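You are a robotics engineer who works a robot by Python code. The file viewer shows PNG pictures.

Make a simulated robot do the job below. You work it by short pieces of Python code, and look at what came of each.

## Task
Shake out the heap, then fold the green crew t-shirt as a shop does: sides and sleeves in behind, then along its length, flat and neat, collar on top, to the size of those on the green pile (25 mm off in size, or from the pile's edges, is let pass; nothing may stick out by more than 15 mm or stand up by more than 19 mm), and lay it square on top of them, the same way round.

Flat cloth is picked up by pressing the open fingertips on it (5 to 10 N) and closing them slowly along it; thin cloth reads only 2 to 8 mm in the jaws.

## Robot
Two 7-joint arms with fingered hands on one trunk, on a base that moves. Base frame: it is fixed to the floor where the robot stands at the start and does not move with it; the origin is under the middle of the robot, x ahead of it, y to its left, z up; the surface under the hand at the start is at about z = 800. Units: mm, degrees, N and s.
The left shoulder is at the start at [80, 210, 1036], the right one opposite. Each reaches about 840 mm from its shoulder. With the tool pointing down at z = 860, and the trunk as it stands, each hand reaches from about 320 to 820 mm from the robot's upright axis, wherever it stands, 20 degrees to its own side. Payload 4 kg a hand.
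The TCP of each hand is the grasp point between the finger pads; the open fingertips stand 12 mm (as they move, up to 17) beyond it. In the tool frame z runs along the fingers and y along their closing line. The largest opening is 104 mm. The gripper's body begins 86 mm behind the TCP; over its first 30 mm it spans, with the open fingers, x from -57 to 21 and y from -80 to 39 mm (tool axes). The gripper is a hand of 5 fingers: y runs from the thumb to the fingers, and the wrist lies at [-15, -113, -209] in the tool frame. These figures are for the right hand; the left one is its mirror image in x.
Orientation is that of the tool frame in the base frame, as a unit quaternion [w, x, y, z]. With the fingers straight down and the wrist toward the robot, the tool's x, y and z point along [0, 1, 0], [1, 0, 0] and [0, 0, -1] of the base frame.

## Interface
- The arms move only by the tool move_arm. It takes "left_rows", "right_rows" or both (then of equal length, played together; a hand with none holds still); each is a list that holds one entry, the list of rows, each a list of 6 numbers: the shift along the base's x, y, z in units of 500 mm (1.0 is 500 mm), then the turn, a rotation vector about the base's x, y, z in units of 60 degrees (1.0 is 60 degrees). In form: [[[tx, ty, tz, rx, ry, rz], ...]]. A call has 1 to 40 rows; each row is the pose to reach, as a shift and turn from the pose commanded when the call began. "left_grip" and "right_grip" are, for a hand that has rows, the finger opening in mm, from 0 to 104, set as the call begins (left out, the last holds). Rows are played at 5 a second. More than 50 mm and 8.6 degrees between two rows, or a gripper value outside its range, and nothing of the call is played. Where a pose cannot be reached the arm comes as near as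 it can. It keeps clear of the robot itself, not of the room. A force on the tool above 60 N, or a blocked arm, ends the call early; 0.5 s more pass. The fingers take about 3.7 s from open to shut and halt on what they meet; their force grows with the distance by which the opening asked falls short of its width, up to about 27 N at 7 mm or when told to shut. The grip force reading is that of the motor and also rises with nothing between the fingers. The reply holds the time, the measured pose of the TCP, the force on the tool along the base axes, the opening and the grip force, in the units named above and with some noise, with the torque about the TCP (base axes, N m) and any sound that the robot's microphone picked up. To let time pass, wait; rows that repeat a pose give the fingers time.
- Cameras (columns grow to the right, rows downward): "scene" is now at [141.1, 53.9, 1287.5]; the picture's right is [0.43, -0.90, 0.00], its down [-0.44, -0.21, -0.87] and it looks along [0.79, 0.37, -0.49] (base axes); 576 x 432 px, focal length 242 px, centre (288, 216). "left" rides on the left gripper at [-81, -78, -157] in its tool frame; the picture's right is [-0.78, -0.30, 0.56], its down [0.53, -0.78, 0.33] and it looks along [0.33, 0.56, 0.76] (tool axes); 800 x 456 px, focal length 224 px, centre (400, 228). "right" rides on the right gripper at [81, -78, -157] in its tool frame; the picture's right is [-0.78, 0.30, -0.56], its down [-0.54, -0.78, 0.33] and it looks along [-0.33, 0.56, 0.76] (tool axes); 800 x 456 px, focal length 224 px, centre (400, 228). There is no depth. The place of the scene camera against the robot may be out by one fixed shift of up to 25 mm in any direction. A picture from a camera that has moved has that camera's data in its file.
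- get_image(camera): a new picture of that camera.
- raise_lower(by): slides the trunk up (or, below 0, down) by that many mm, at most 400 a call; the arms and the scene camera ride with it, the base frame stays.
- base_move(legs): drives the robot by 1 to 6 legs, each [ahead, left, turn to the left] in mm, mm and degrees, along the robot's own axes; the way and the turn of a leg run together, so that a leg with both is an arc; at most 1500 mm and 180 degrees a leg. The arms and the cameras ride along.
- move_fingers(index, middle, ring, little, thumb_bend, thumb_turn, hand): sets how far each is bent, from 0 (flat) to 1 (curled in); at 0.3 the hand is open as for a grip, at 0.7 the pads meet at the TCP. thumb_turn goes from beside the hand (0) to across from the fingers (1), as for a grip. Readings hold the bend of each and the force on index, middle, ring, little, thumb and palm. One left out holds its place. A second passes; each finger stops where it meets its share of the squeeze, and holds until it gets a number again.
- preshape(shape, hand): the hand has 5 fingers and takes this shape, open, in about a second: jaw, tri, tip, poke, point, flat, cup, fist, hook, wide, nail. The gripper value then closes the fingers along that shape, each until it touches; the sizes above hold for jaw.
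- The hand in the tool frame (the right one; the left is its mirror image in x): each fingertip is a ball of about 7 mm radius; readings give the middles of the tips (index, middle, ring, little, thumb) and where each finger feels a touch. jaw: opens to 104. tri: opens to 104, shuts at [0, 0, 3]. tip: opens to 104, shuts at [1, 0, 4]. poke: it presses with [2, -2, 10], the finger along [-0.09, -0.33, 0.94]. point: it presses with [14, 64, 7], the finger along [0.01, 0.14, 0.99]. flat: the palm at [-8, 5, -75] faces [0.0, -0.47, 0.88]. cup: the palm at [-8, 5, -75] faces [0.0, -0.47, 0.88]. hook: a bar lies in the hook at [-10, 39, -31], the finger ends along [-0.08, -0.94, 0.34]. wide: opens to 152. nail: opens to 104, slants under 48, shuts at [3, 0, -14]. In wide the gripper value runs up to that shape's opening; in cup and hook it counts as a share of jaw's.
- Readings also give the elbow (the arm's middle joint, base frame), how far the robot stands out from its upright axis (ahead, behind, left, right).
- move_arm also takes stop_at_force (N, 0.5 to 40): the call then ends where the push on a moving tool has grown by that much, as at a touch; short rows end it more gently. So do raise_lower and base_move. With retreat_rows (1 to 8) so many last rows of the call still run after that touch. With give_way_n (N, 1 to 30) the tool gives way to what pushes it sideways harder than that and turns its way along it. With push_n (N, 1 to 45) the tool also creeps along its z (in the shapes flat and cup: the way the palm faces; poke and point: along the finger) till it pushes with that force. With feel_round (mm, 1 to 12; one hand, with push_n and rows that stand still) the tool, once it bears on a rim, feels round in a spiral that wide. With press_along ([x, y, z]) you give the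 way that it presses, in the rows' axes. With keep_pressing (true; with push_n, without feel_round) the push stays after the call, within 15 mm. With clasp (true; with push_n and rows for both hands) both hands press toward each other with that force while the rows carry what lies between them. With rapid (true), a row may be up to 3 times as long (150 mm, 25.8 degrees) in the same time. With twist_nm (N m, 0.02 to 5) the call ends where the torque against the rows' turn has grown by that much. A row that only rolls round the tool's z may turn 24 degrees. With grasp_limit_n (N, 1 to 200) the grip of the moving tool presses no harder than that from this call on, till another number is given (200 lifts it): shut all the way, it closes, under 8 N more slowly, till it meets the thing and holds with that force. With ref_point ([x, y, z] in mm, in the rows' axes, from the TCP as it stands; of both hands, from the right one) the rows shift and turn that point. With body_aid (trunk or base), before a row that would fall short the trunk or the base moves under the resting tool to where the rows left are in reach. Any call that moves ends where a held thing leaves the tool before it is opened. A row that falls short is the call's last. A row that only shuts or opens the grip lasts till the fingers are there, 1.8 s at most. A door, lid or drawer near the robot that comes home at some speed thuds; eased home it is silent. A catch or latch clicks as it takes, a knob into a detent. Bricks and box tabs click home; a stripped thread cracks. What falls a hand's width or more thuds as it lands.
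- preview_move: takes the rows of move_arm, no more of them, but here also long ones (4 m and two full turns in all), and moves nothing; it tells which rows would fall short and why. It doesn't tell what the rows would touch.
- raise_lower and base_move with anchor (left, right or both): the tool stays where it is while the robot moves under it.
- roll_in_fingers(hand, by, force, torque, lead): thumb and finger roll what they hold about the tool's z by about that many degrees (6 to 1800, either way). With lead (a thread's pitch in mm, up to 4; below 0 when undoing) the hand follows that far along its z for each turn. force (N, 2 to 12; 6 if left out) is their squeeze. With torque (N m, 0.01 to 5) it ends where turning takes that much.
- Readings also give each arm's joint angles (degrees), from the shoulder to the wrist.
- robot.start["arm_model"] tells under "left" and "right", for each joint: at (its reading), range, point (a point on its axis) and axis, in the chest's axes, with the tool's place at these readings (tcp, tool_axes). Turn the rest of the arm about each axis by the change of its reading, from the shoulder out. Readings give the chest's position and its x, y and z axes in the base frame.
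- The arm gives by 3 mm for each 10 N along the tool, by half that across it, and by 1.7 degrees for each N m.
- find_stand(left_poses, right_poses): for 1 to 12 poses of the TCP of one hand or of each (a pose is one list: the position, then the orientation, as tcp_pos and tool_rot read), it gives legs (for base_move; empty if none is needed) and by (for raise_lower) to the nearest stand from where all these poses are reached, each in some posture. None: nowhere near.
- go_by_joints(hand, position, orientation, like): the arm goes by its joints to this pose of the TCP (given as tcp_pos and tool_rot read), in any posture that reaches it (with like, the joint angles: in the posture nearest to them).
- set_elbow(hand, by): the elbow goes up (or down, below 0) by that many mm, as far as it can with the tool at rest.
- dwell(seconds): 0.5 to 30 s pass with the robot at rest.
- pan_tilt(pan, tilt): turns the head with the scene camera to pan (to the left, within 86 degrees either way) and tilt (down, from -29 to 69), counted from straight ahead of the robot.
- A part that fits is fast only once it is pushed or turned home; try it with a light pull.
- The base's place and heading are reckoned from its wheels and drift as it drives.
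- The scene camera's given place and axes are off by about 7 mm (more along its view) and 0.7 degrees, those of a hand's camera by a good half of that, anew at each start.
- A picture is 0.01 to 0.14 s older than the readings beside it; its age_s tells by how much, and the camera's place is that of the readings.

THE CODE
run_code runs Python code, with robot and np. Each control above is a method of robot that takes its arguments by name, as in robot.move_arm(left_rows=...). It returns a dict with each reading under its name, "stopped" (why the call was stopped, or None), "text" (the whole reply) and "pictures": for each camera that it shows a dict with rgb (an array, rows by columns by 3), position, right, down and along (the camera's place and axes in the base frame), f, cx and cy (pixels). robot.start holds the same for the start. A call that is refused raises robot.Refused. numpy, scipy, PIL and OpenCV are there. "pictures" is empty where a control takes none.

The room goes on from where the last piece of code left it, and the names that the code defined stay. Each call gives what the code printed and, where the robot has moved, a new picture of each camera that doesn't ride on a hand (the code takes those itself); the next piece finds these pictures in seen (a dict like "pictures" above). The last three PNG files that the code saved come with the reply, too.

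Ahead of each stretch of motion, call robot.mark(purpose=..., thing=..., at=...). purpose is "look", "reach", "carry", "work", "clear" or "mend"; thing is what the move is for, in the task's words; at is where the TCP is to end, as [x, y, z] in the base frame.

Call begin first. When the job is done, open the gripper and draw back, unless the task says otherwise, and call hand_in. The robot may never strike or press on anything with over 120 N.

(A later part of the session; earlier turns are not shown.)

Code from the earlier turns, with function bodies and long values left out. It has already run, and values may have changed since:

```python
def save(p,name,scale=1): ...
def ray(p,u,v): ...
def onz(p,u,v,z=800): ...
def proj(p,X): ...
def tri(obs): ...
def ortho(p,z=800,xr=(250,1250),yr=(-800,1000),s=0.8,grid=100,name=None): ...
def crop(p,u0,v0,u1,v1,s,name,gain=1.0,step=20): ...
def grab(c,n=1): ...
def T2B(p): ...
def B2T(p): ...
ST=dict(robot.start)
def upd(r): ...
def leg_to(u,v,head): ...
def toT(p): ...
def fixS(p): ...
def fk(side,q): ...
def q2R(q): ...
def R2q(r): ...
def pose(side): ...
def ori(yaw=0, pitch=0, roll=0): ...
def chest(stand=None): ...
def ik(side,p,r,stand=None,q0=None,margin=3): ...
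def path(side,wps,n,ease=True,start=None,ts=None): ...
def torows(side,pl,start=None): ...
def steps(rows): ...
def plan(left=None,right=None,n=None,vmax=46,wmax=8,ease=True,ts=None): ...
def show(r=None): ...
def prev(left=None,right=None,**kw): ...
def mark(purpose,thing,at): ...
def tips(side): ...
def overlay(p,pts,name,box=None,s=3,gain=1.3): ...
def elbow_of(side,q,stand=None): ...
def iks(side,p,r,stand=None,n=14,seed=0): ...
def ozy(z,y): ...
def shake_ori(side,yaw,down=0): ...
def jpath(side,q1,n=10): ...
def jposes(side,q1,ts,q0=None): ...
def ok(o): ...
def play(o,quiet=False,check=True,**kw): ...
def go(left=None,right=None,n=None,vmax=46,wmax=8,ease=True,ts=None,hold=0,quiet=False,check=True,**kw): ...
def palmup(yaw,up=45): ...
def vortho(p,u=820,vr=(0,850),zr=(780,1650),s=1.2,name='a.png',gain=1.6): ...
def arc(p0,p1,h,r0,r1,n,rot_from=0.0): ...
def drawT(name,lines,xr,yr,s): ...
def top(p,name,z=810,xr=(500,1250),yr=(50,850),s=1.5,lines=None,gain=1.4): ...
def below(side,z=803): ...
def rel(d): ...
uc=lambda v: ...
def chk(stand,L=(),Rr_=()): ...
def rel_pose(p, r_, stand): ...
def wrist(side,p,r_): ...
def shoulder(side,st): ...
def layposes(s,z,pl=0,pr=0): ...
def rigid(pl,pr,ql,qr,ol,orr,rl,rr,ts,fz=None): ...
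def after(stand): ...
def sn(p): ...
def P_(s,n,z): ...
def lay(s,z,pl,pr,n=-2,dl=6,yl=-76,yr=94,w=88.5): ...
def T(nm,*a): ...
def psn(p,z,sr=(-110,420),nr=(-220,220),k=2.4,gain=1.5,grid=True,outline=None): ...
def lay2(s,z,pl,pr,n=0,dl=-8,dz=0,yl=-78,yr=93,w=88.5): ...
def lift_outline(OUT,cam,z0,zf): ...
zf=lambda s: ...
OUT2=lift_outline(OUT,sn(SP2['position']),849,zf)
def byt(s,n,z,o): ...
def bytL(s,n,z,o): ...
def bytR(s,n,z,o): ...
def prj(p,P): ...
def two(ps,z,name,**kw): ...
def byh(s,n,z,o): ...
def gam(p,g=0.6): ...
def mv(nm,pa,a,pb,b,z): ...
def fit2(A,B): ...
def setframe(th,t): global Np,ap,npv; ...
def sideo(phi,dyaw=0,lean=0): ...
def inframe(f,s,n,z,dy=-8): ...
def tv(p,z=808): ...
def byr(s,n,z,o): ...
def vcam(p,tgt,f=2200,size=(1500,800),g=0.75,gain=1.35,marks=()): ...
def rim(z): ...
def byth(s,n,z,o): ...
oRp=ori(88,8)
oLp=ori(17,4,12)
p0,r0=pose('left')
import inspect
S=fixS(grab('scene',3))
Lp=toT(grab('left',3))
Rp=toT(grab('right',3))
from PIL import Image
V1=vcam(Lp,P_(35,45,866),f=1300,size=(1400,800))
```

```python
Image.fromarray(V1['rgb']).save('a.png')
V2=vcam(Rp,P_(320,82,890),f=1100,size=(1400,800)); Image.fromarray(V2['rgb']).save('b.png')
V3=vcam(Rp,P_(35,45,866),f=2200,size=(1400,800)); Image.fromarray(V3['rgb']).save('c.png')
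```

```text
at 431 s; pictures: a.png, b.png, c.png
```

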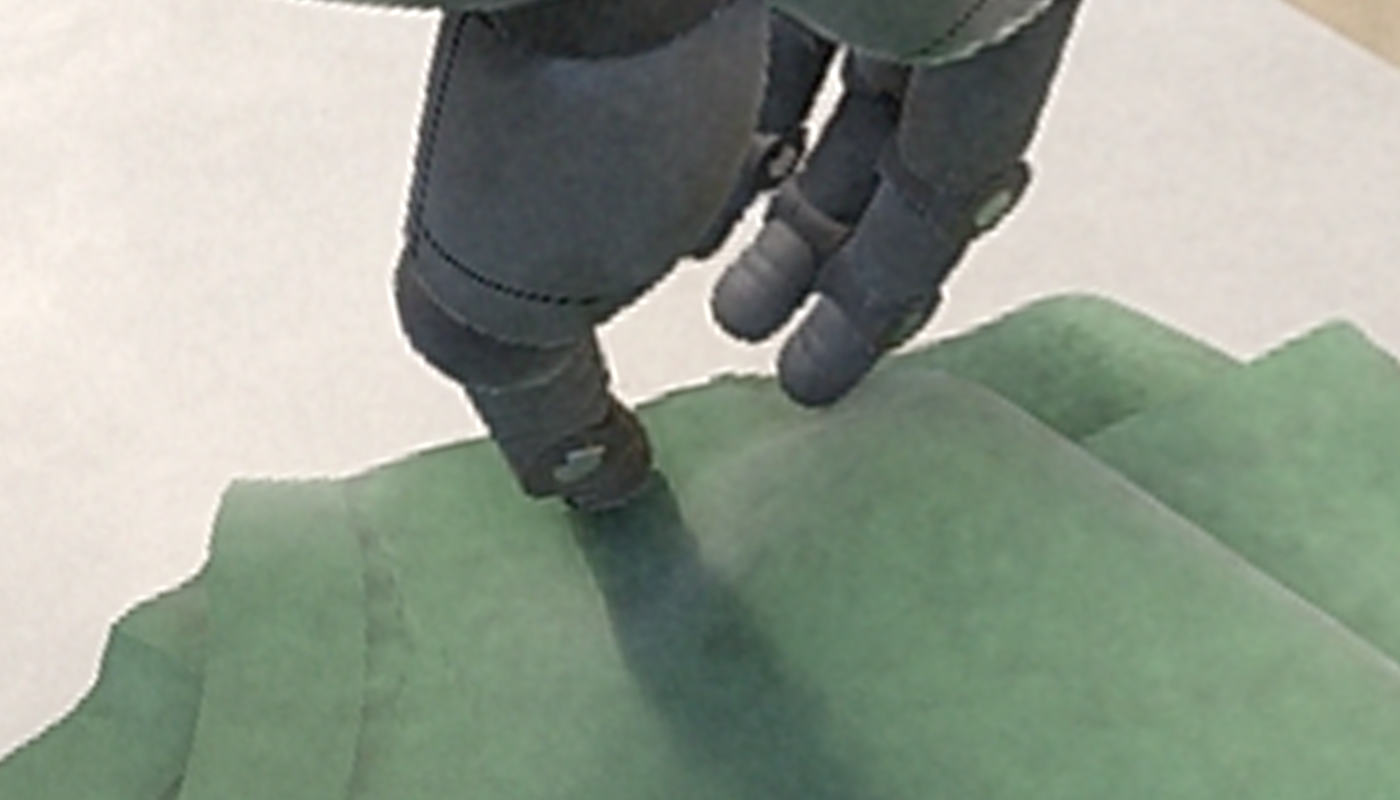

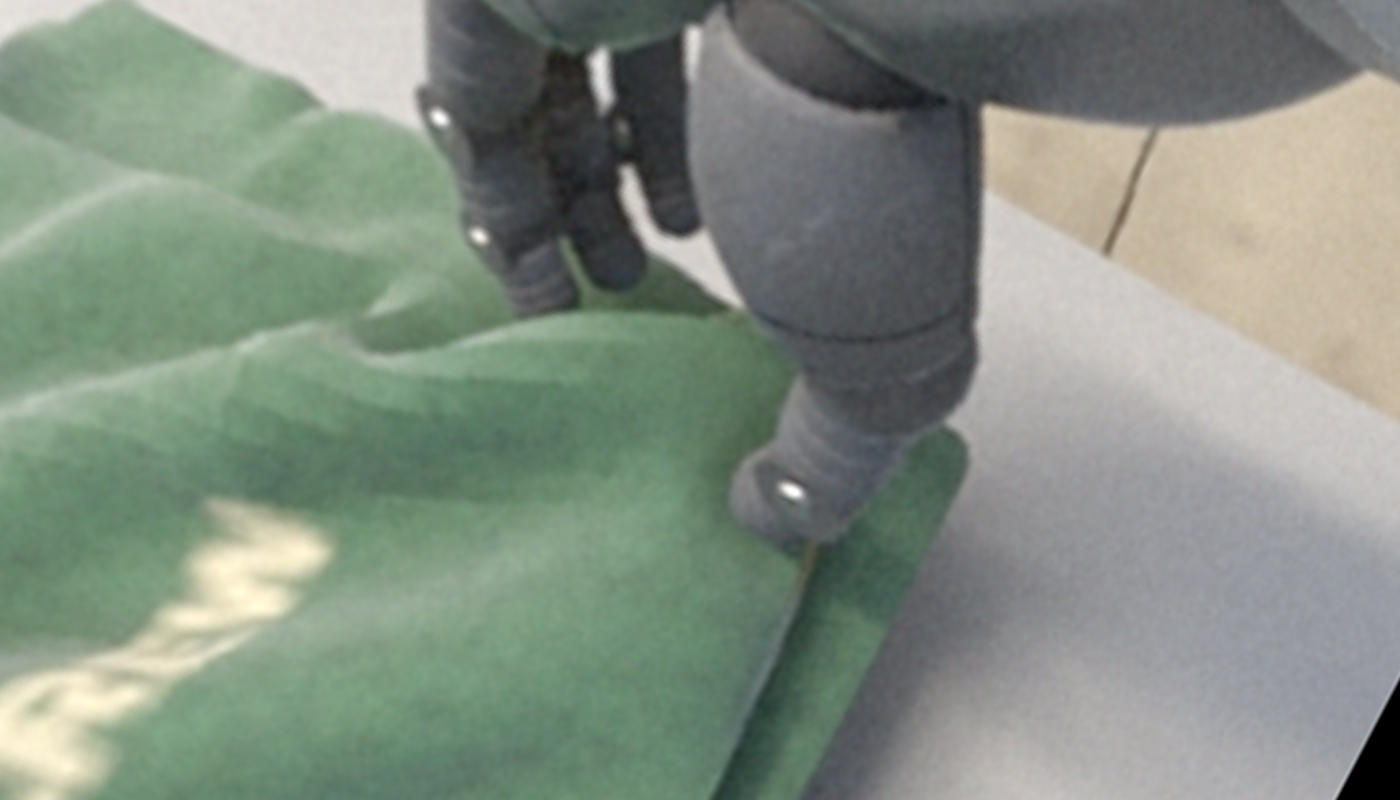

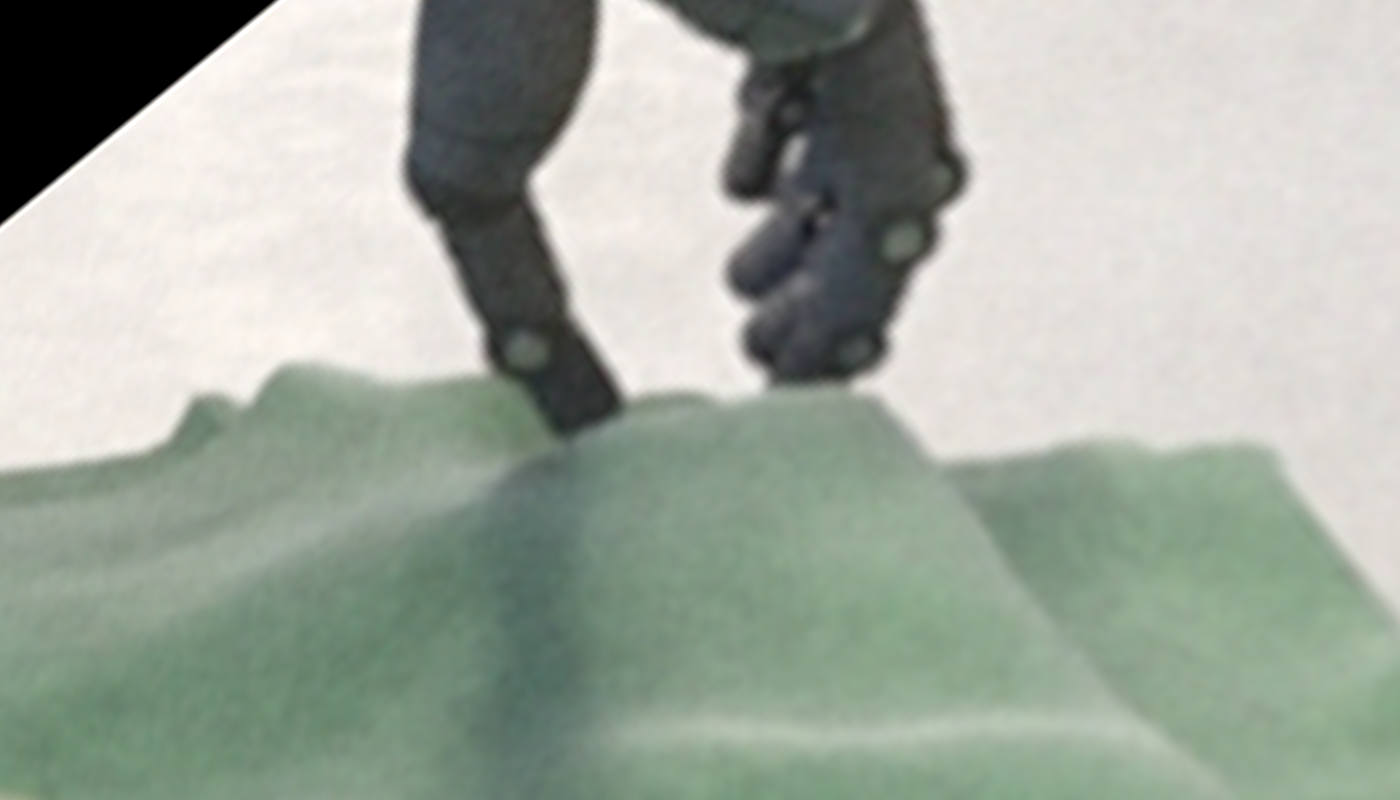

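```python
mark('mend','green crew t-shirt: pinch the far shoulder of the skewed top half',P_(37,41,872))
d=P_(37.5,41.4,872)-P_(34.8,41.4,872)
row=[d[0]/500,d[1]/500,0,0,0,0]
def rows_shift(side,dsn,n):
    p,r=pose(side); s=sn(p); q=P_(s[0]+dsn[0],s[1]+dsn[1],s[2]+dsn[2])
    return torows(side,[(q,r)]*n)
r=play({'left_rows':[rows_shift('left',(2,0,0),8)]},left_grip=0,push_n=6,press_along=[0,0,-1],check=False)
print([np.round(sn(t),1) for t in tips('left')])
mark('mend','green crew t-shirt: pinch the raised far fold corner',pose('right')[0])
r=play({'right_rows':[rows_shift('right',(0,0,0),4)]},right_grip=0,check=False)
print([np.round(sn(t),1) for t in tips('right')])
Lp=toT(grab('left',3)); Rp=toT(grab('right',3))
Image.fromarray(vcam(Lp,P_(35,45,866),f=1000,size=(1400,800))['rgb']).save('a.png')
Image.fromarray(vcam(Rp,P_(320,82,890),f=900,size=(1400,800))['rgb']).save('b.png')
```

```text
t 433.3 stopped None
left [1034.6  -73.7  872.2] z [0.01, 0.22, -0.98] y [0.96, 0.27, 0.07] F [ 2.  -0.6  4.8] open 0.0 grip 27.1 ff [0.0, 0.0, 0.0, 0.0, 0.0, 0.0] q [13.0, 48.0, -70.0, 69.0, 8.0, -66.0, 44.0]
right [1145.9 -336.7  897.3] z [0.01, 0.14, -0.99] y [0.03, 0.99, 0.14] F [0.4 0.2 2.9] open 42.7 grip 0.2 ff [0.0, 0.1, 0.1, 0.0, 0.1, 0.1] q [41.0, 87.0, -128.0, 53.0, -11.0, 44.0, 87.0]
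chest [ 506.6 -377.1 1262.3]
["left joints allow a turn about the tool's z of: [100.0, -80.0]"]
[array([ 40.3,  53.2, 866.8]), array([ 26.4,  42.8, 870.4]), array([ 11.1,  40.2, 877.8]), array([ -1.7,  41.7, 892.7]), array([ 36.3,  40.3, 870.2])]
t 436.1 stopped None
left [1034.7  -73.8  872.2] z [0.01, 0.22, -0.98] y [0.96, 0.27, 0.07] F [ 2.1 -0.6  4.6] open 0.0 grip 26.7 ff [0.0, 0.1, 0.1, 0.0, 0.0, 0.1] q [13.0, 48.0, -70.0, 69.0, 8.0, -66.0, 44.0]
right [1145.9 -336.7  897.1] z [0.01, 0.14, -0.99] y [0.03, 0.99, 0.14] F [0.3 0.  2.9] open 0.0 grip 27.2 ff [0.1, 0.0, 0.0, 0.1, 0.0, 0.0] q [41.0, 86.0, -128.0, 53.0, -11.0, 44.0, 87.0]
chest [ 506.7 -377.1 1262.3]
["right joints allow a turn about the tool's z of: [50.0, -40.0]"]
[array([312.5,  76.7, 892.7]), array([318.2,  91.2, 892.7]), array([327.8, 107.3, 896.1]), array([333.7, 122.5, 909.7]), array([328.2,  78.2, 892.2])]
at 436 s; pictures: scene, a.png, b.png
```

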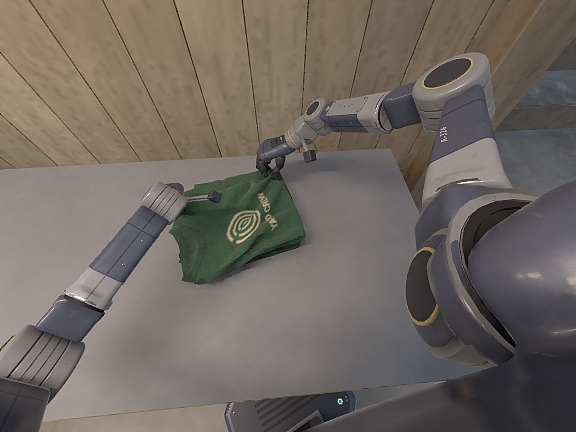

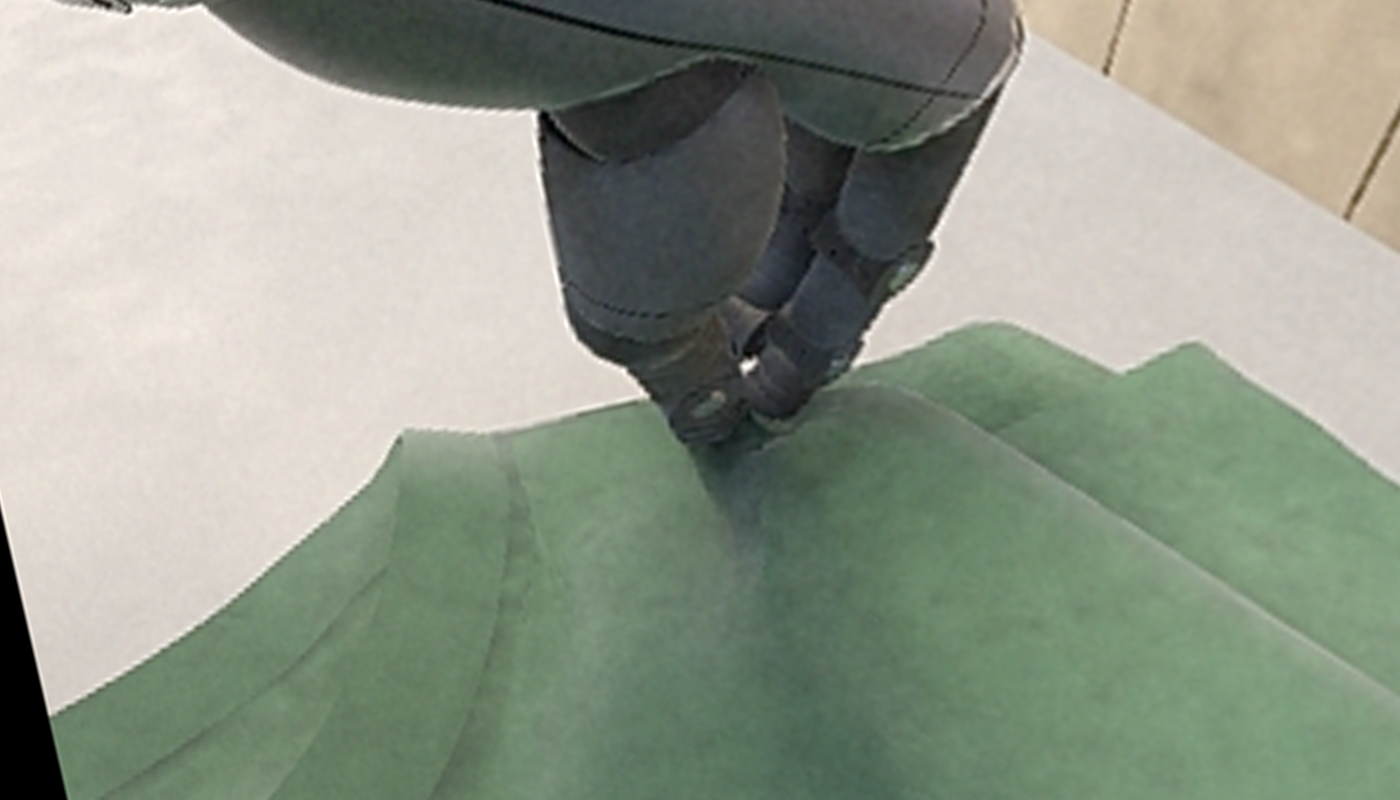

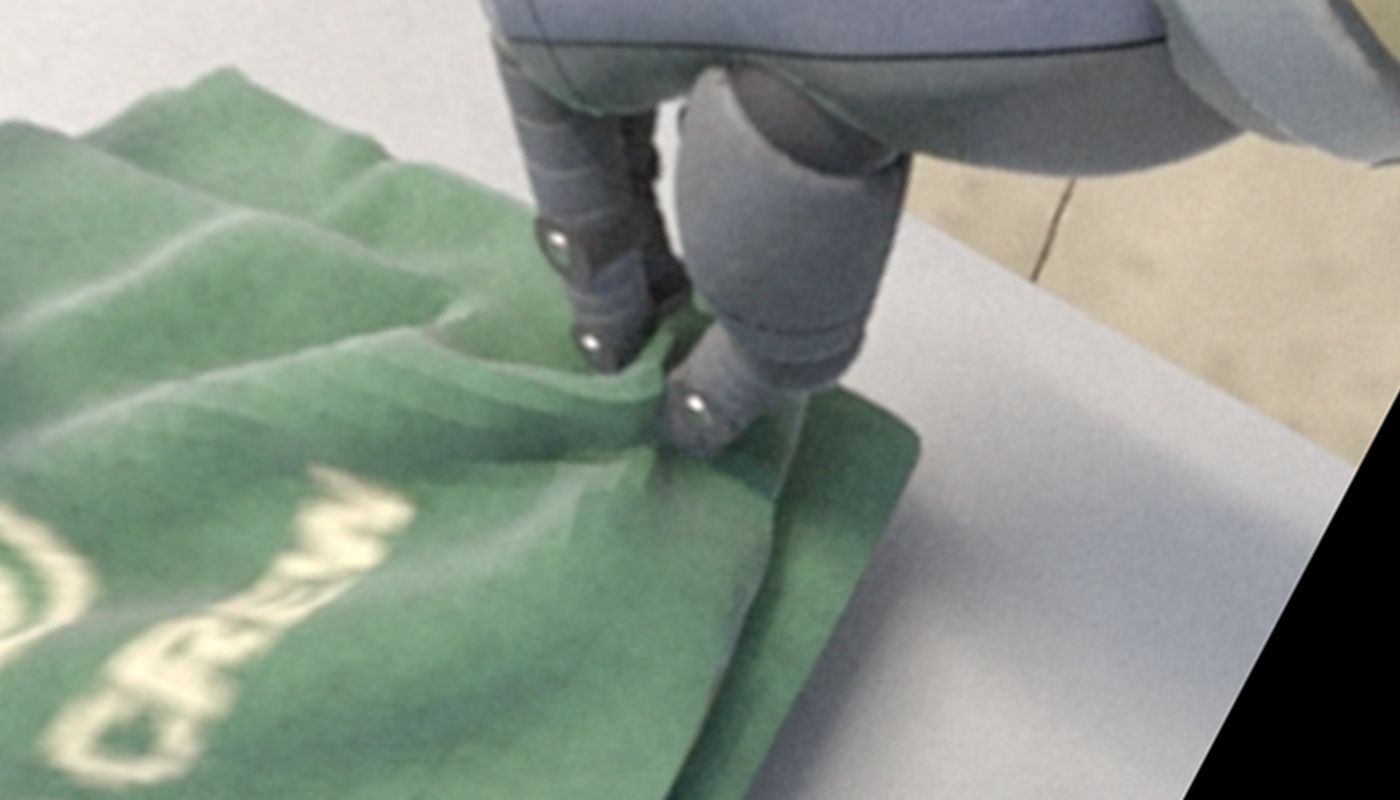

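```python
mark('mend','green crew t-shirt: draw the top half back square',P_(33,123,885))
r=go(left=[(P_(36,46,886),None),(P_(34,62,897),None)],right=[(P_(322,84,899),None),(P_(327,91,899),None)],n=5)
Lp=toT(grab('left',3)); Rp=toT(grab('right',3))
Image.fromarray(vcam(Lp,P_(35,55,880),f=800,size=(1400,800))['rgb']).save('a.png')
Image.fromarray(vcam(Rp,P_(150,40,880),f=900,size=(1400,800))['rgb']).save('b.png')
```

```text
t 437.6 stopped None
left [1051.9  -63.7  893.5] z [0.01, 0.22, -0.98] y [0.96, 0.27, 0.07] F [ 0.3  0.5 -1.5] open 0.0 grip 26.7 ff [0.1, 0.0, 0.1, 0.0, 0.1, 0.0] q [11.0, 52.0, -67.0, 67.0, 11.0, -67.0, 41.0]
right [1156.6 -340.   898.4] z [0.01, 0.14, -0.99] y [0.03, 0.99, 0.14] F [-0.2  2.2  1.4] open 0.0 grip 27.4 ff [0.0, 0.1, 0.0, 0.1, 0.0, 0.0] q [40.0, 86.0, -128.0, 50.0, -11.0, 47.0, 86.0]
chest [ 507.4 -376.4 1262.3]
["left joints allow a turn about the tool's z of: [90.0, -80.0]", "right joints allow a turn about the tool's z of: [200.0, -40.0]"]
at 438 s; pictures: scene, a.png, b.png
```

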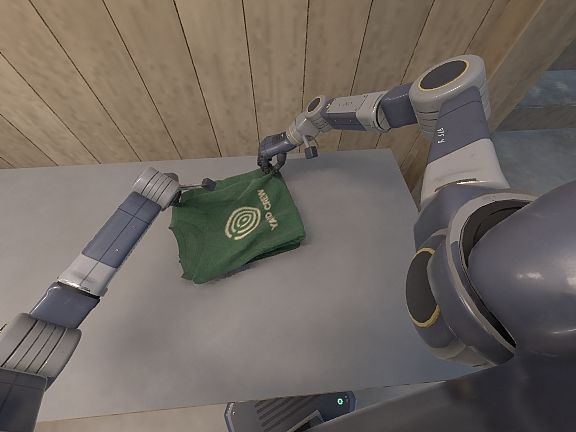

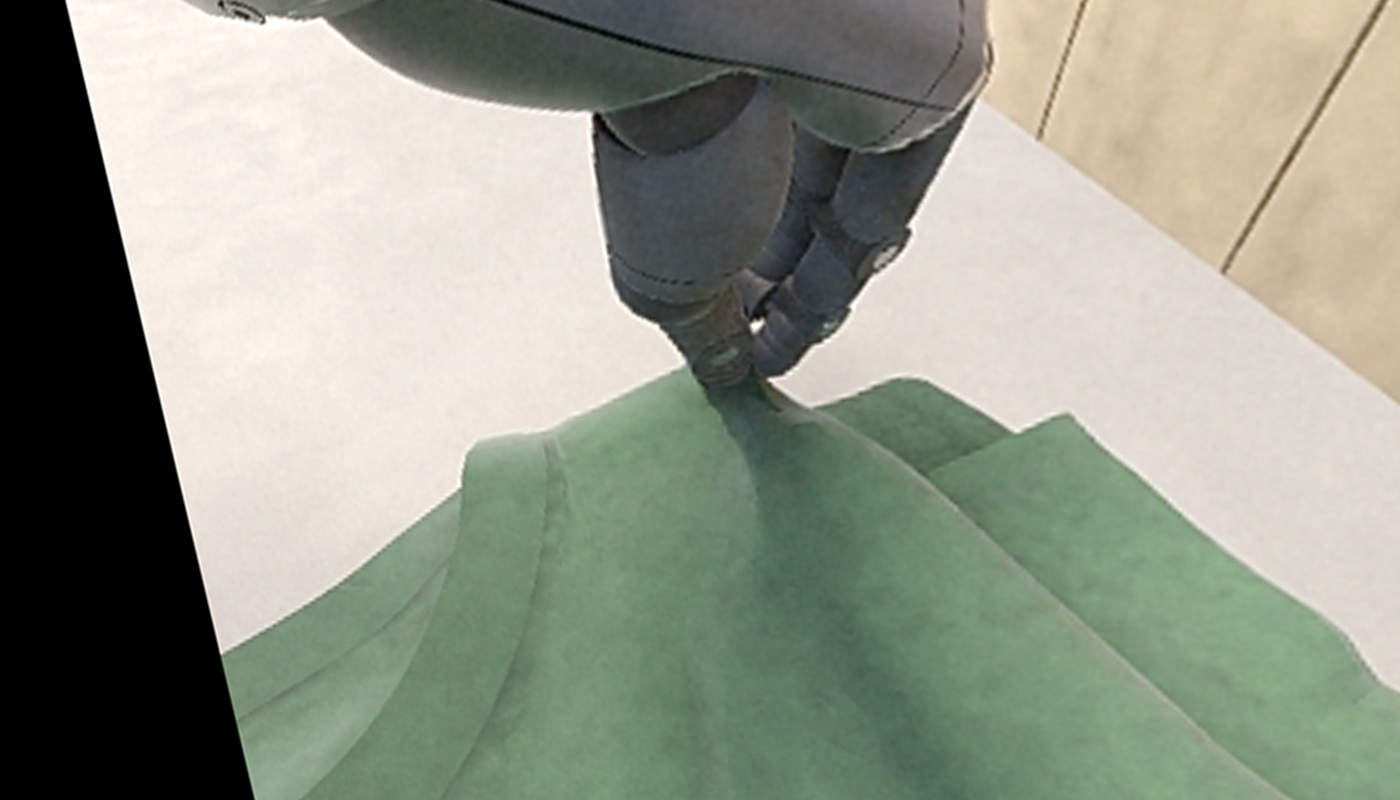

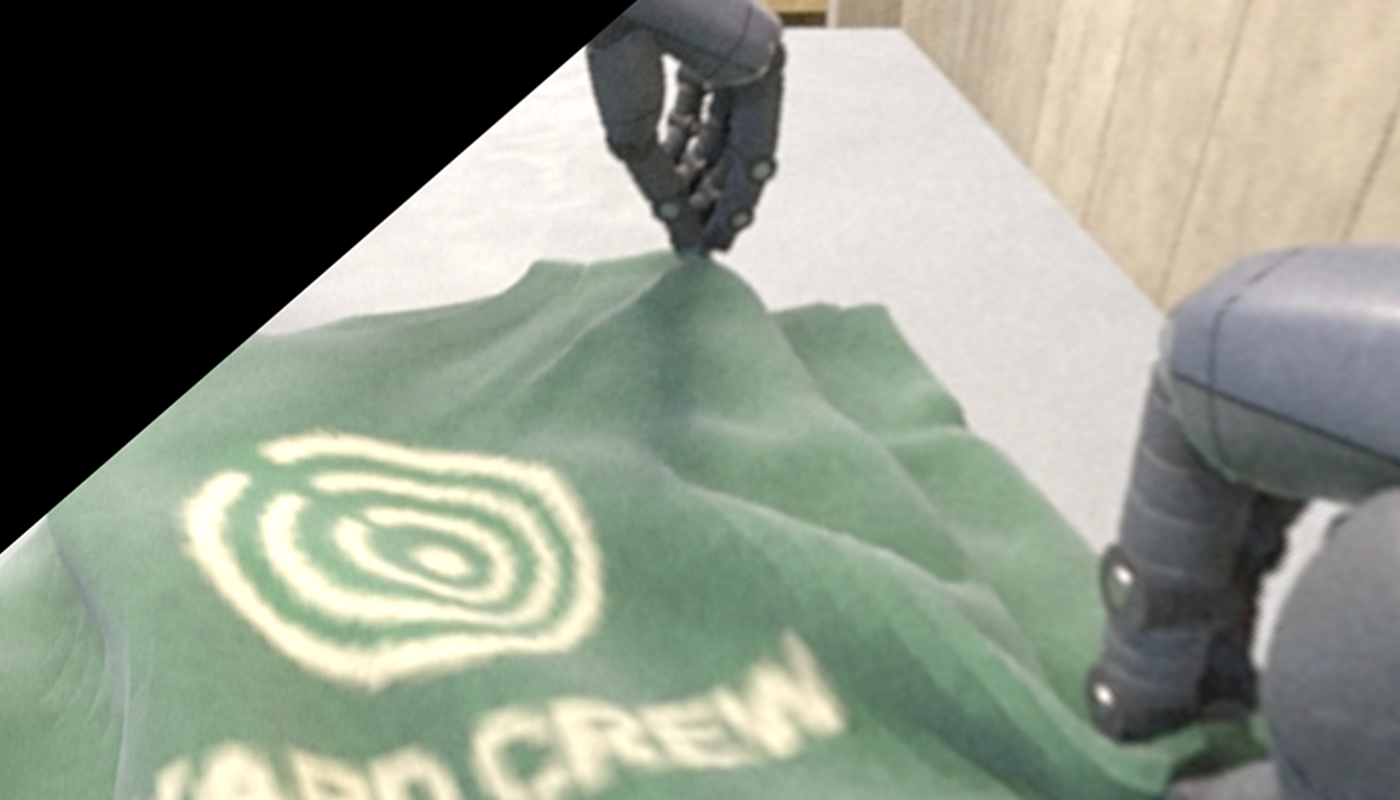

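```python
r=go(left=[(P_(31,112,900),None)],right=[(P_(341,111,897),None)],n=7)
S=fixS(grab('scene',3)); Lp=toT(grab('left',3)); Rp=toT(grab('right',3))
def sv(p,name): Image.fromarray(p['rgb'] if isinstance(p,dict) else p).save(name)
sv(vcam(Lp,P_(60,70,875),f=600,size=(1400,800)),'a.png')
sv(vcam(Rp,P_(200,20,880),f=700,size=(1400,800)),'b.png')
im=psn(S,872,outline=OUT2); print(type(im))
(im if hasattr(im,'save') else Image.fromarray(im)).save('c.png')
```

```text
t 440.1 stopped None
left [1100.6  -49.5  900. ] z [0.01, 0.22, -0.98] y [0.96, 0.27, 0.07] F [ 1.7 -0.1 -1.5] open 0.0 grip 26.9 ff [0.1, 0.0, 0.0, 0.1, 0.1, 0.1] q [3.0, 58.0, -63.0, 51.0, 16.0, -60.0, 37.0]
right [1179.4 -349.4  897.2] z [0.01, 0.14, -0.99] y [0.04, 0.99, 0.14] F [-2.1  1.4  1.3] open 0.0 grip 26.8 ff [0.0, 0.0, 0.0, 0.1, 0.0, 0.0] q [38.0, 84.0, -127.0, 41.0, -11.0, 52.0, 85.0]
chest [ 507.4 -376.4 1262.3]
["left joints allow a turn about the tool's z of: [70.0, -60.0]", "right joints allow a turn about the tool's z of: [50.0, -20.0]"]
<class 'numpy.ndarray'>
at 442 s; pictures: scene, a.png, b.png, c.png
```

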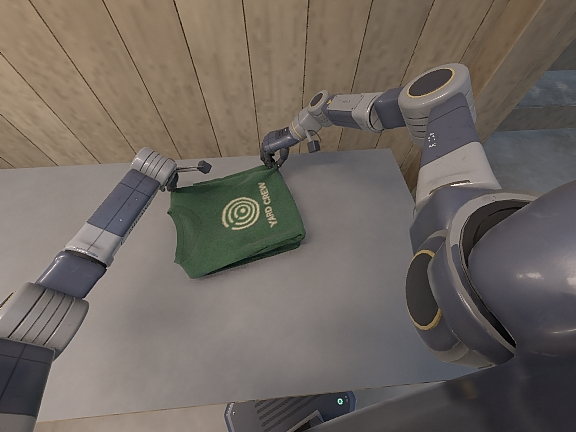

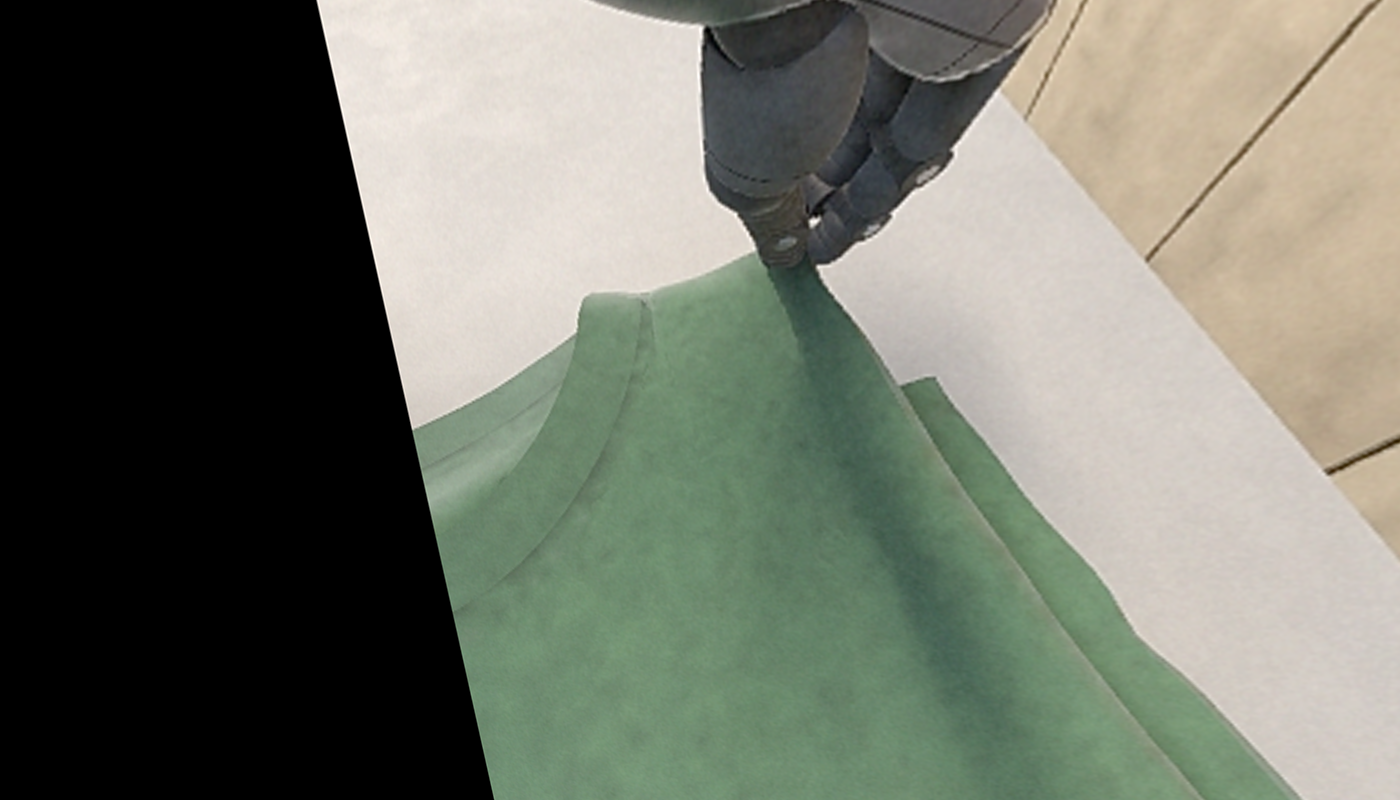

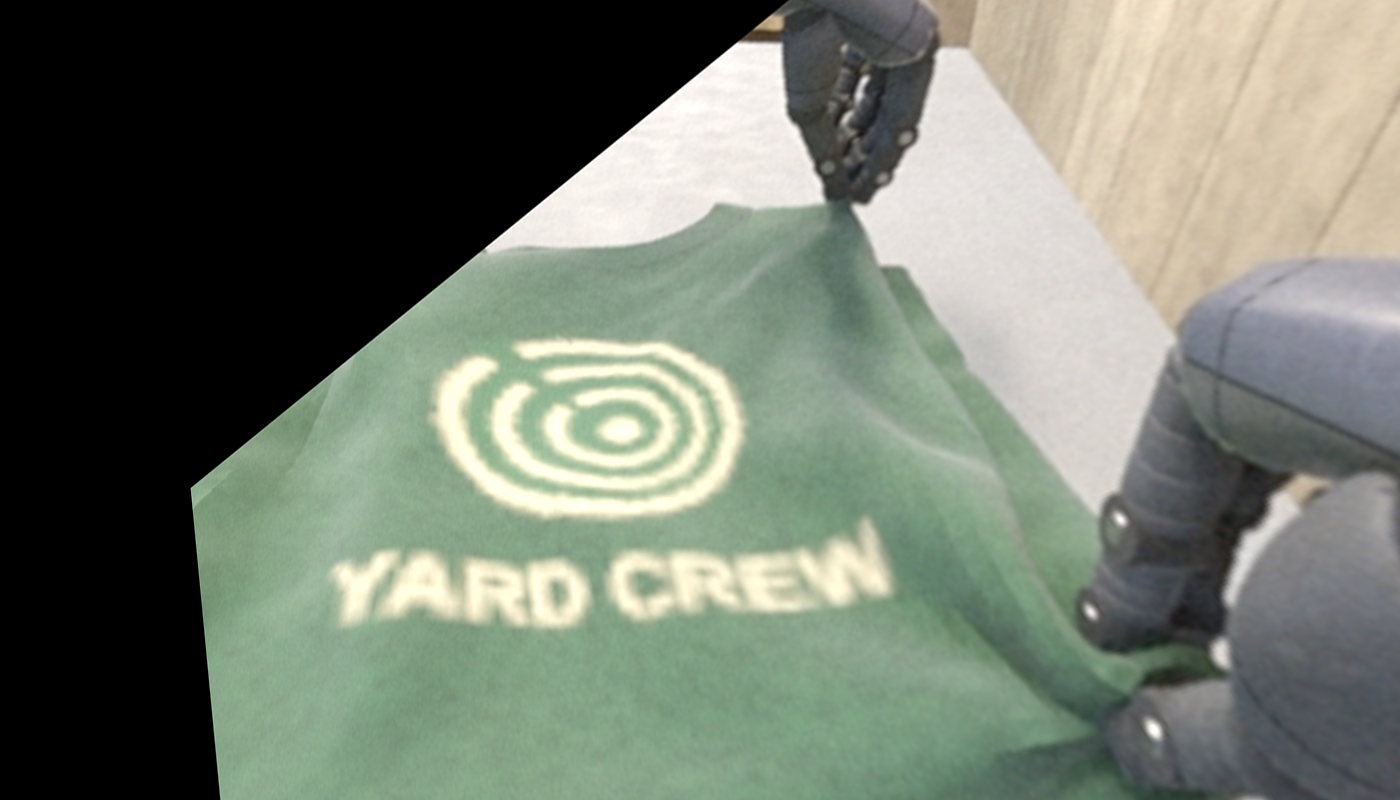

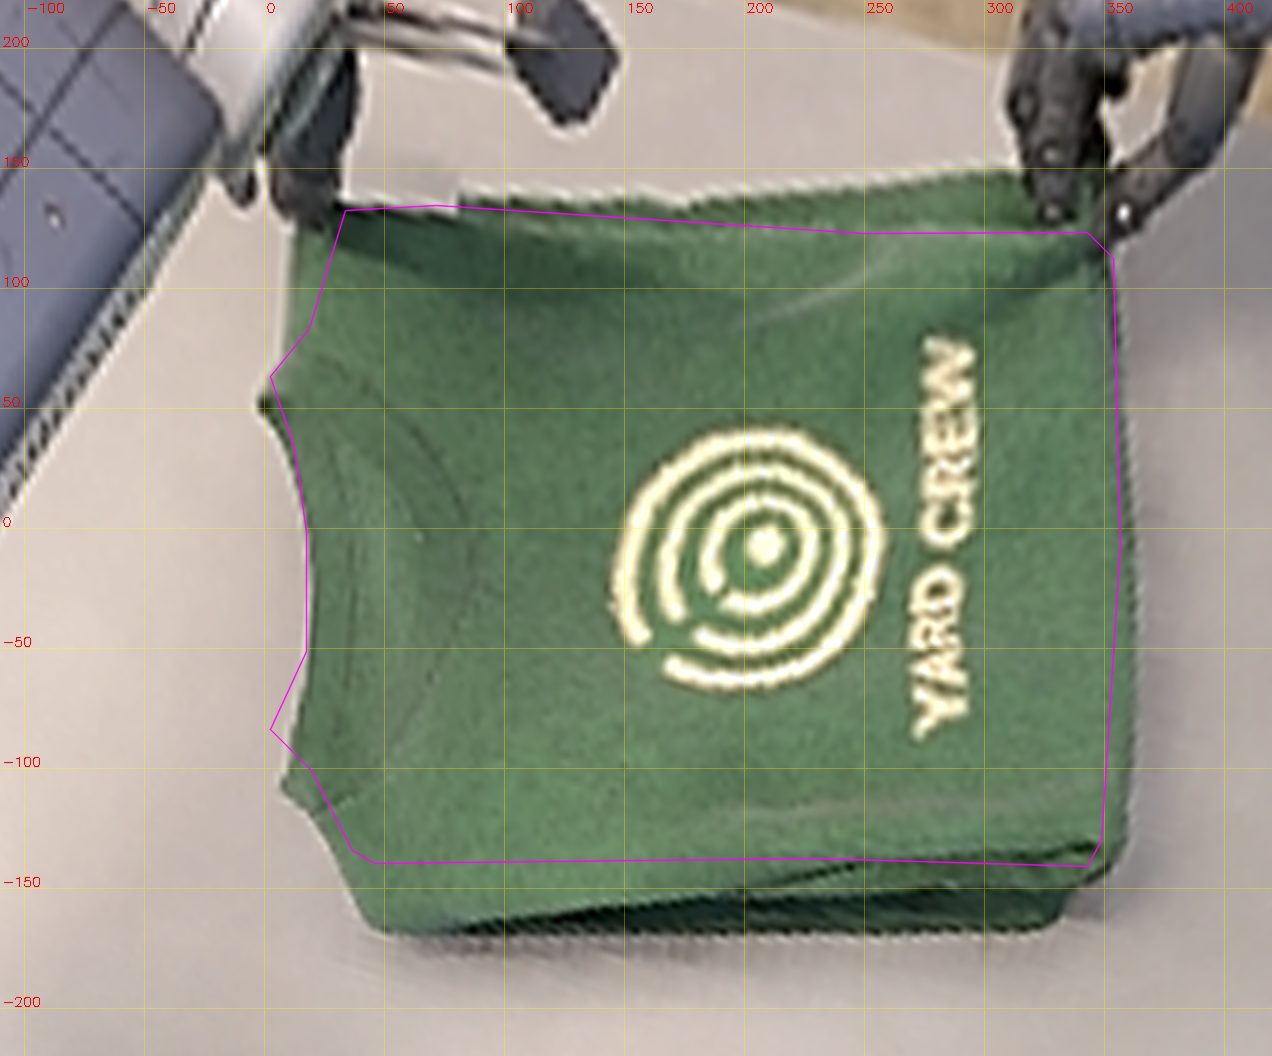

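```python
r=go(left=[(P_(34,131,896),None),(P_(36,135,882),None)],right=[(P_(345,114,893),None),(P_(348,115,885),None)],n=7)
S=fixS(grab('scene',3)); Lp=toT(grab('left',3)); Rp=toT(grab('right',3))
sv(vcam(Lp,P_(80,110,875),f=600,size=(1400,800)),'a.png')
sv(vcam(Rp,P_(270,60,880),f=700,size=(1400,800)),'b.png')
sv(psn(S,872,outline=OUT2),'c.png')
print(sn(pose('left')[0]),sn(pose('right')[0]), sn(S['position']))
```

```text
t 447.7 stopped None
left [1124.2  -48.7  882.3] z [0.01, 0.22, -0.98] y [0.96, 0.27, 0.07] F [ 2.3  0.1 -0.6] open 0.0 grip 26.9 ff [0.1, 0.1, 0.0, 0.1, 0.0, 0.0] q [-3.0, 61.0, -62.0, 39.0, 17.0, -54.0, 37.0]
right [1185.7 -354.6  886.1] z [0.01, 0.14, -0.99] y [0.04, 0.99, 0.14] F [-1.7  1.1  5.1] open 0.0 grip 27.0 ff [0.0, 0.1, 0.1, 0.1, 0.0, 0.1] q [37.0, 81.0, -127.0, 36.0, -11.0, 54.0, 84.0]
chest [ 507.3 -376.5 1262.3]
["left joints allow a turn about the tool's z of: [50.0, -40.0]", "right joints allow a turn about the tool's z of: [50.0, -20.0]"]
[ 36.5 134.9 882.3] [347.9 115.5 886.1] [ 216.9 -414.1 1465.5]
at 450 s; pictures: scene, a.png, b.png, c.png
```

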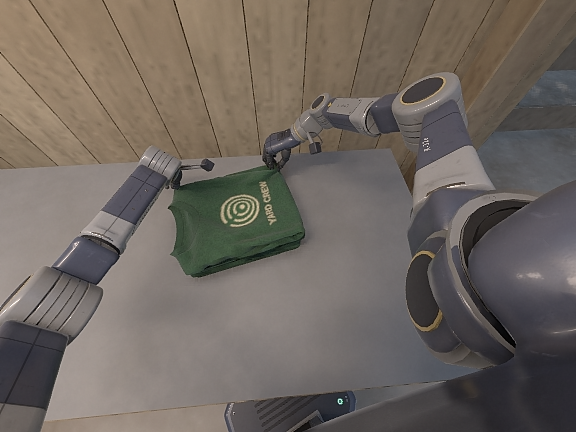

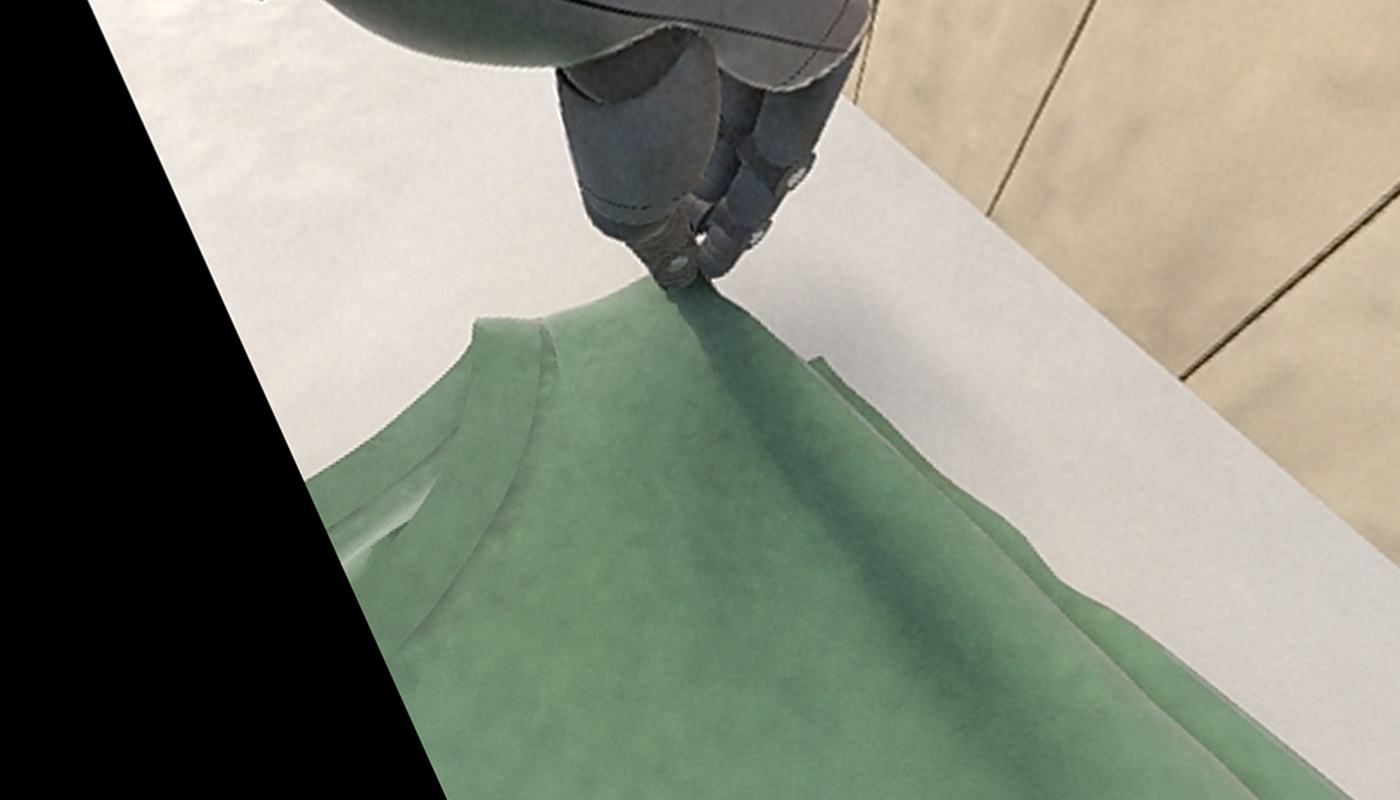

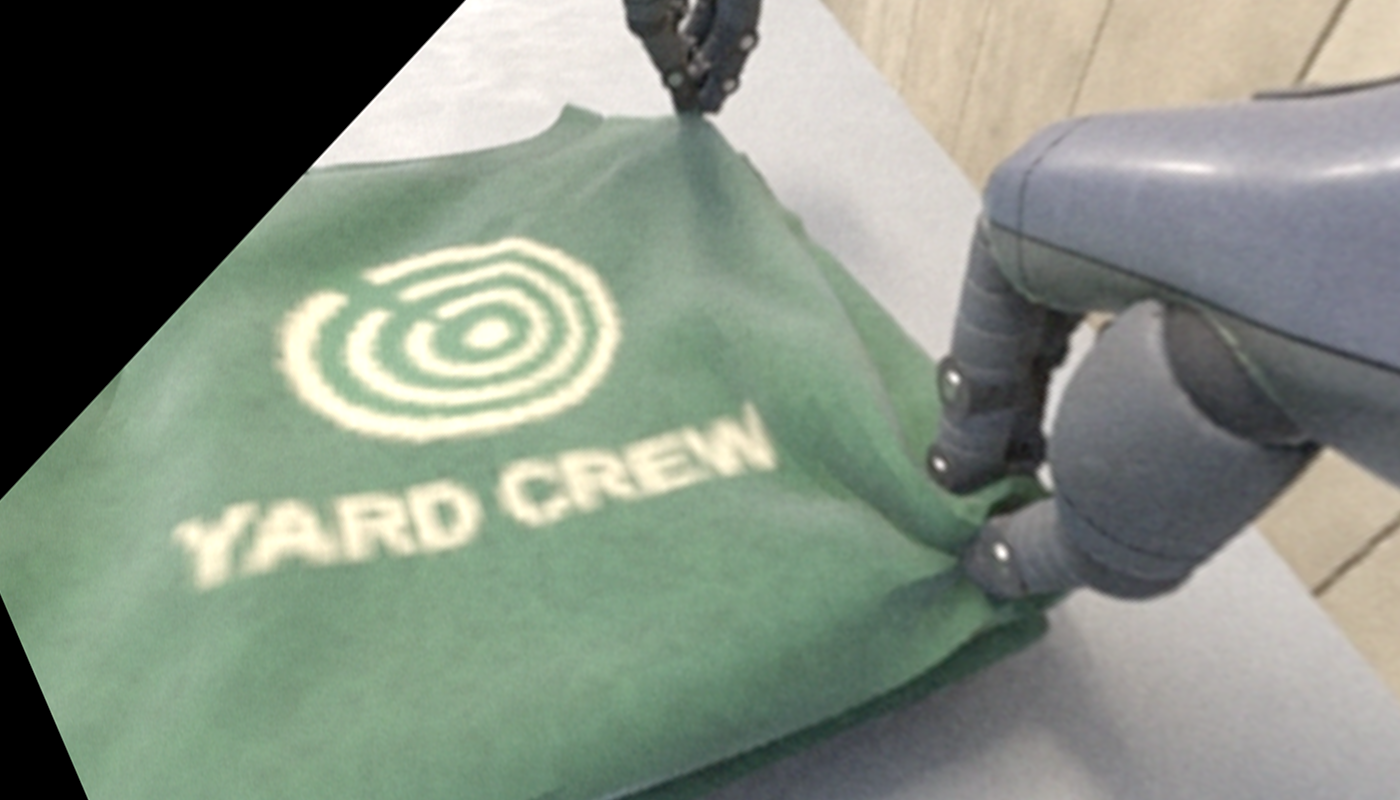

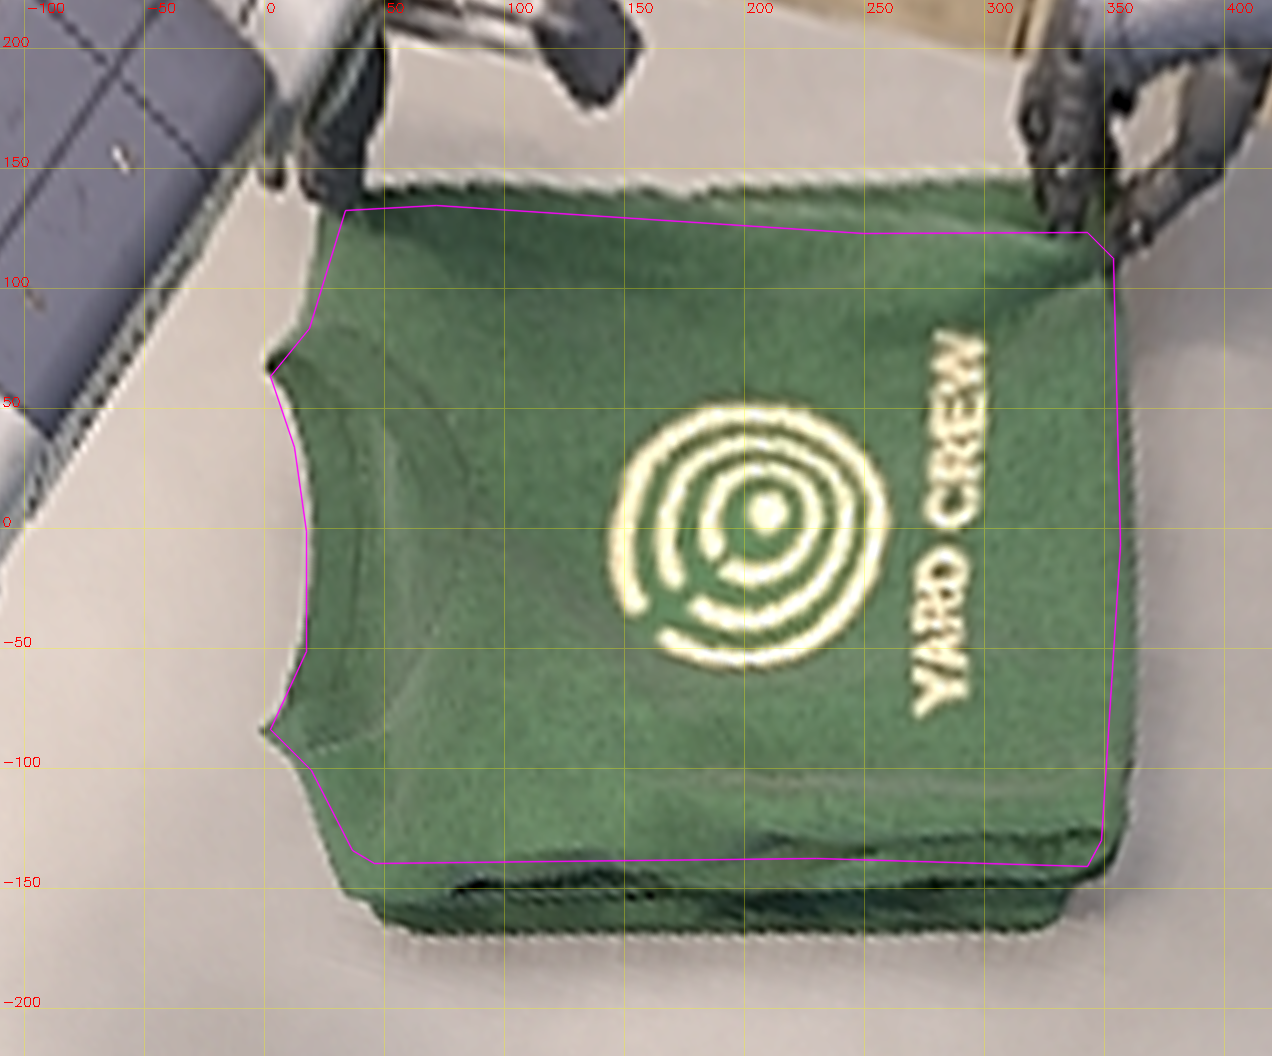

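```python
mark('clear','green crew t-shirt: let go of the top half',P_(36,131,915))
oL=pose('left')[1]; oR=pose('right')[1]
L=[(P_(36.5,132,880),oL),(P_(36.5,131,880),oL),(P_(36.5,131,881),oL),(P_(36.5,131,884),oL),(P_(36,130,895),oL),(P_(34,126,910),oL),(P_(32,122,920),oL)]
Rr=[(P_(348,115,887),oR),(P_(348,115,888),oR),(P_(348,115,890),oR),(P_(348,115,895),oR),(P_(348,114,906),oR),(P_(349,111,920),oR),(P_(350,108,930),oR)]
r=play({'left_rows':[torows('left',L)],'right_rows':[torows('right',Rr)]},left_grip=18,right_grip=24)
S=fixS(grab('scene',3)); Lp=toT(grab('left',3)); Rp=toT(grab('right',3))
sv(vcam(Lp,P_(80,110,875),f=600,size=(1400,800)),'a.png')
sv(vcam(Rp,P_(270,60,880),f=700,size=(1400,800)),'b.png')
sv(psn(S,872,outline=OUT2),'c.png')
```

```text
t 452.3 stopped None
left [1110.7  -46.6  919.4] z [0.01, 0.22, -0.98] y [0.96, 0.27, 0.07] F [ 0.2  1.  -0.8] open 16.0 grip 0.0 ff [0.1, 0.0, 0.0, 0.0, 0.0, 0.0] q [2.0, 62.0, -63.0, 50.0, 18.0, -61.0, 36.0]
right [1178.7 -359.2  929.2] z [0.01, 0.14, -0.99] y [0.04, 0.99, 0.14] F [-0.3  1.5 -0.1] open 25.5 grip 0.0 ff [0.0, 0.0, 0.1, 0.1, 0.0, 0.0] q [41.0, 89.0, -127.0, 46.0, -11.0, 53.0, 87.0]
chest [ 507.5 -376.6 1260.6]
["left joints allow a turn about the tool's z of: [70.0, -50.0]", "right joints allow a turn about the tool's z of: [50.0, -30.0]"]
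at 452 s; pictures: scene, a.png, b.png, c.png
```

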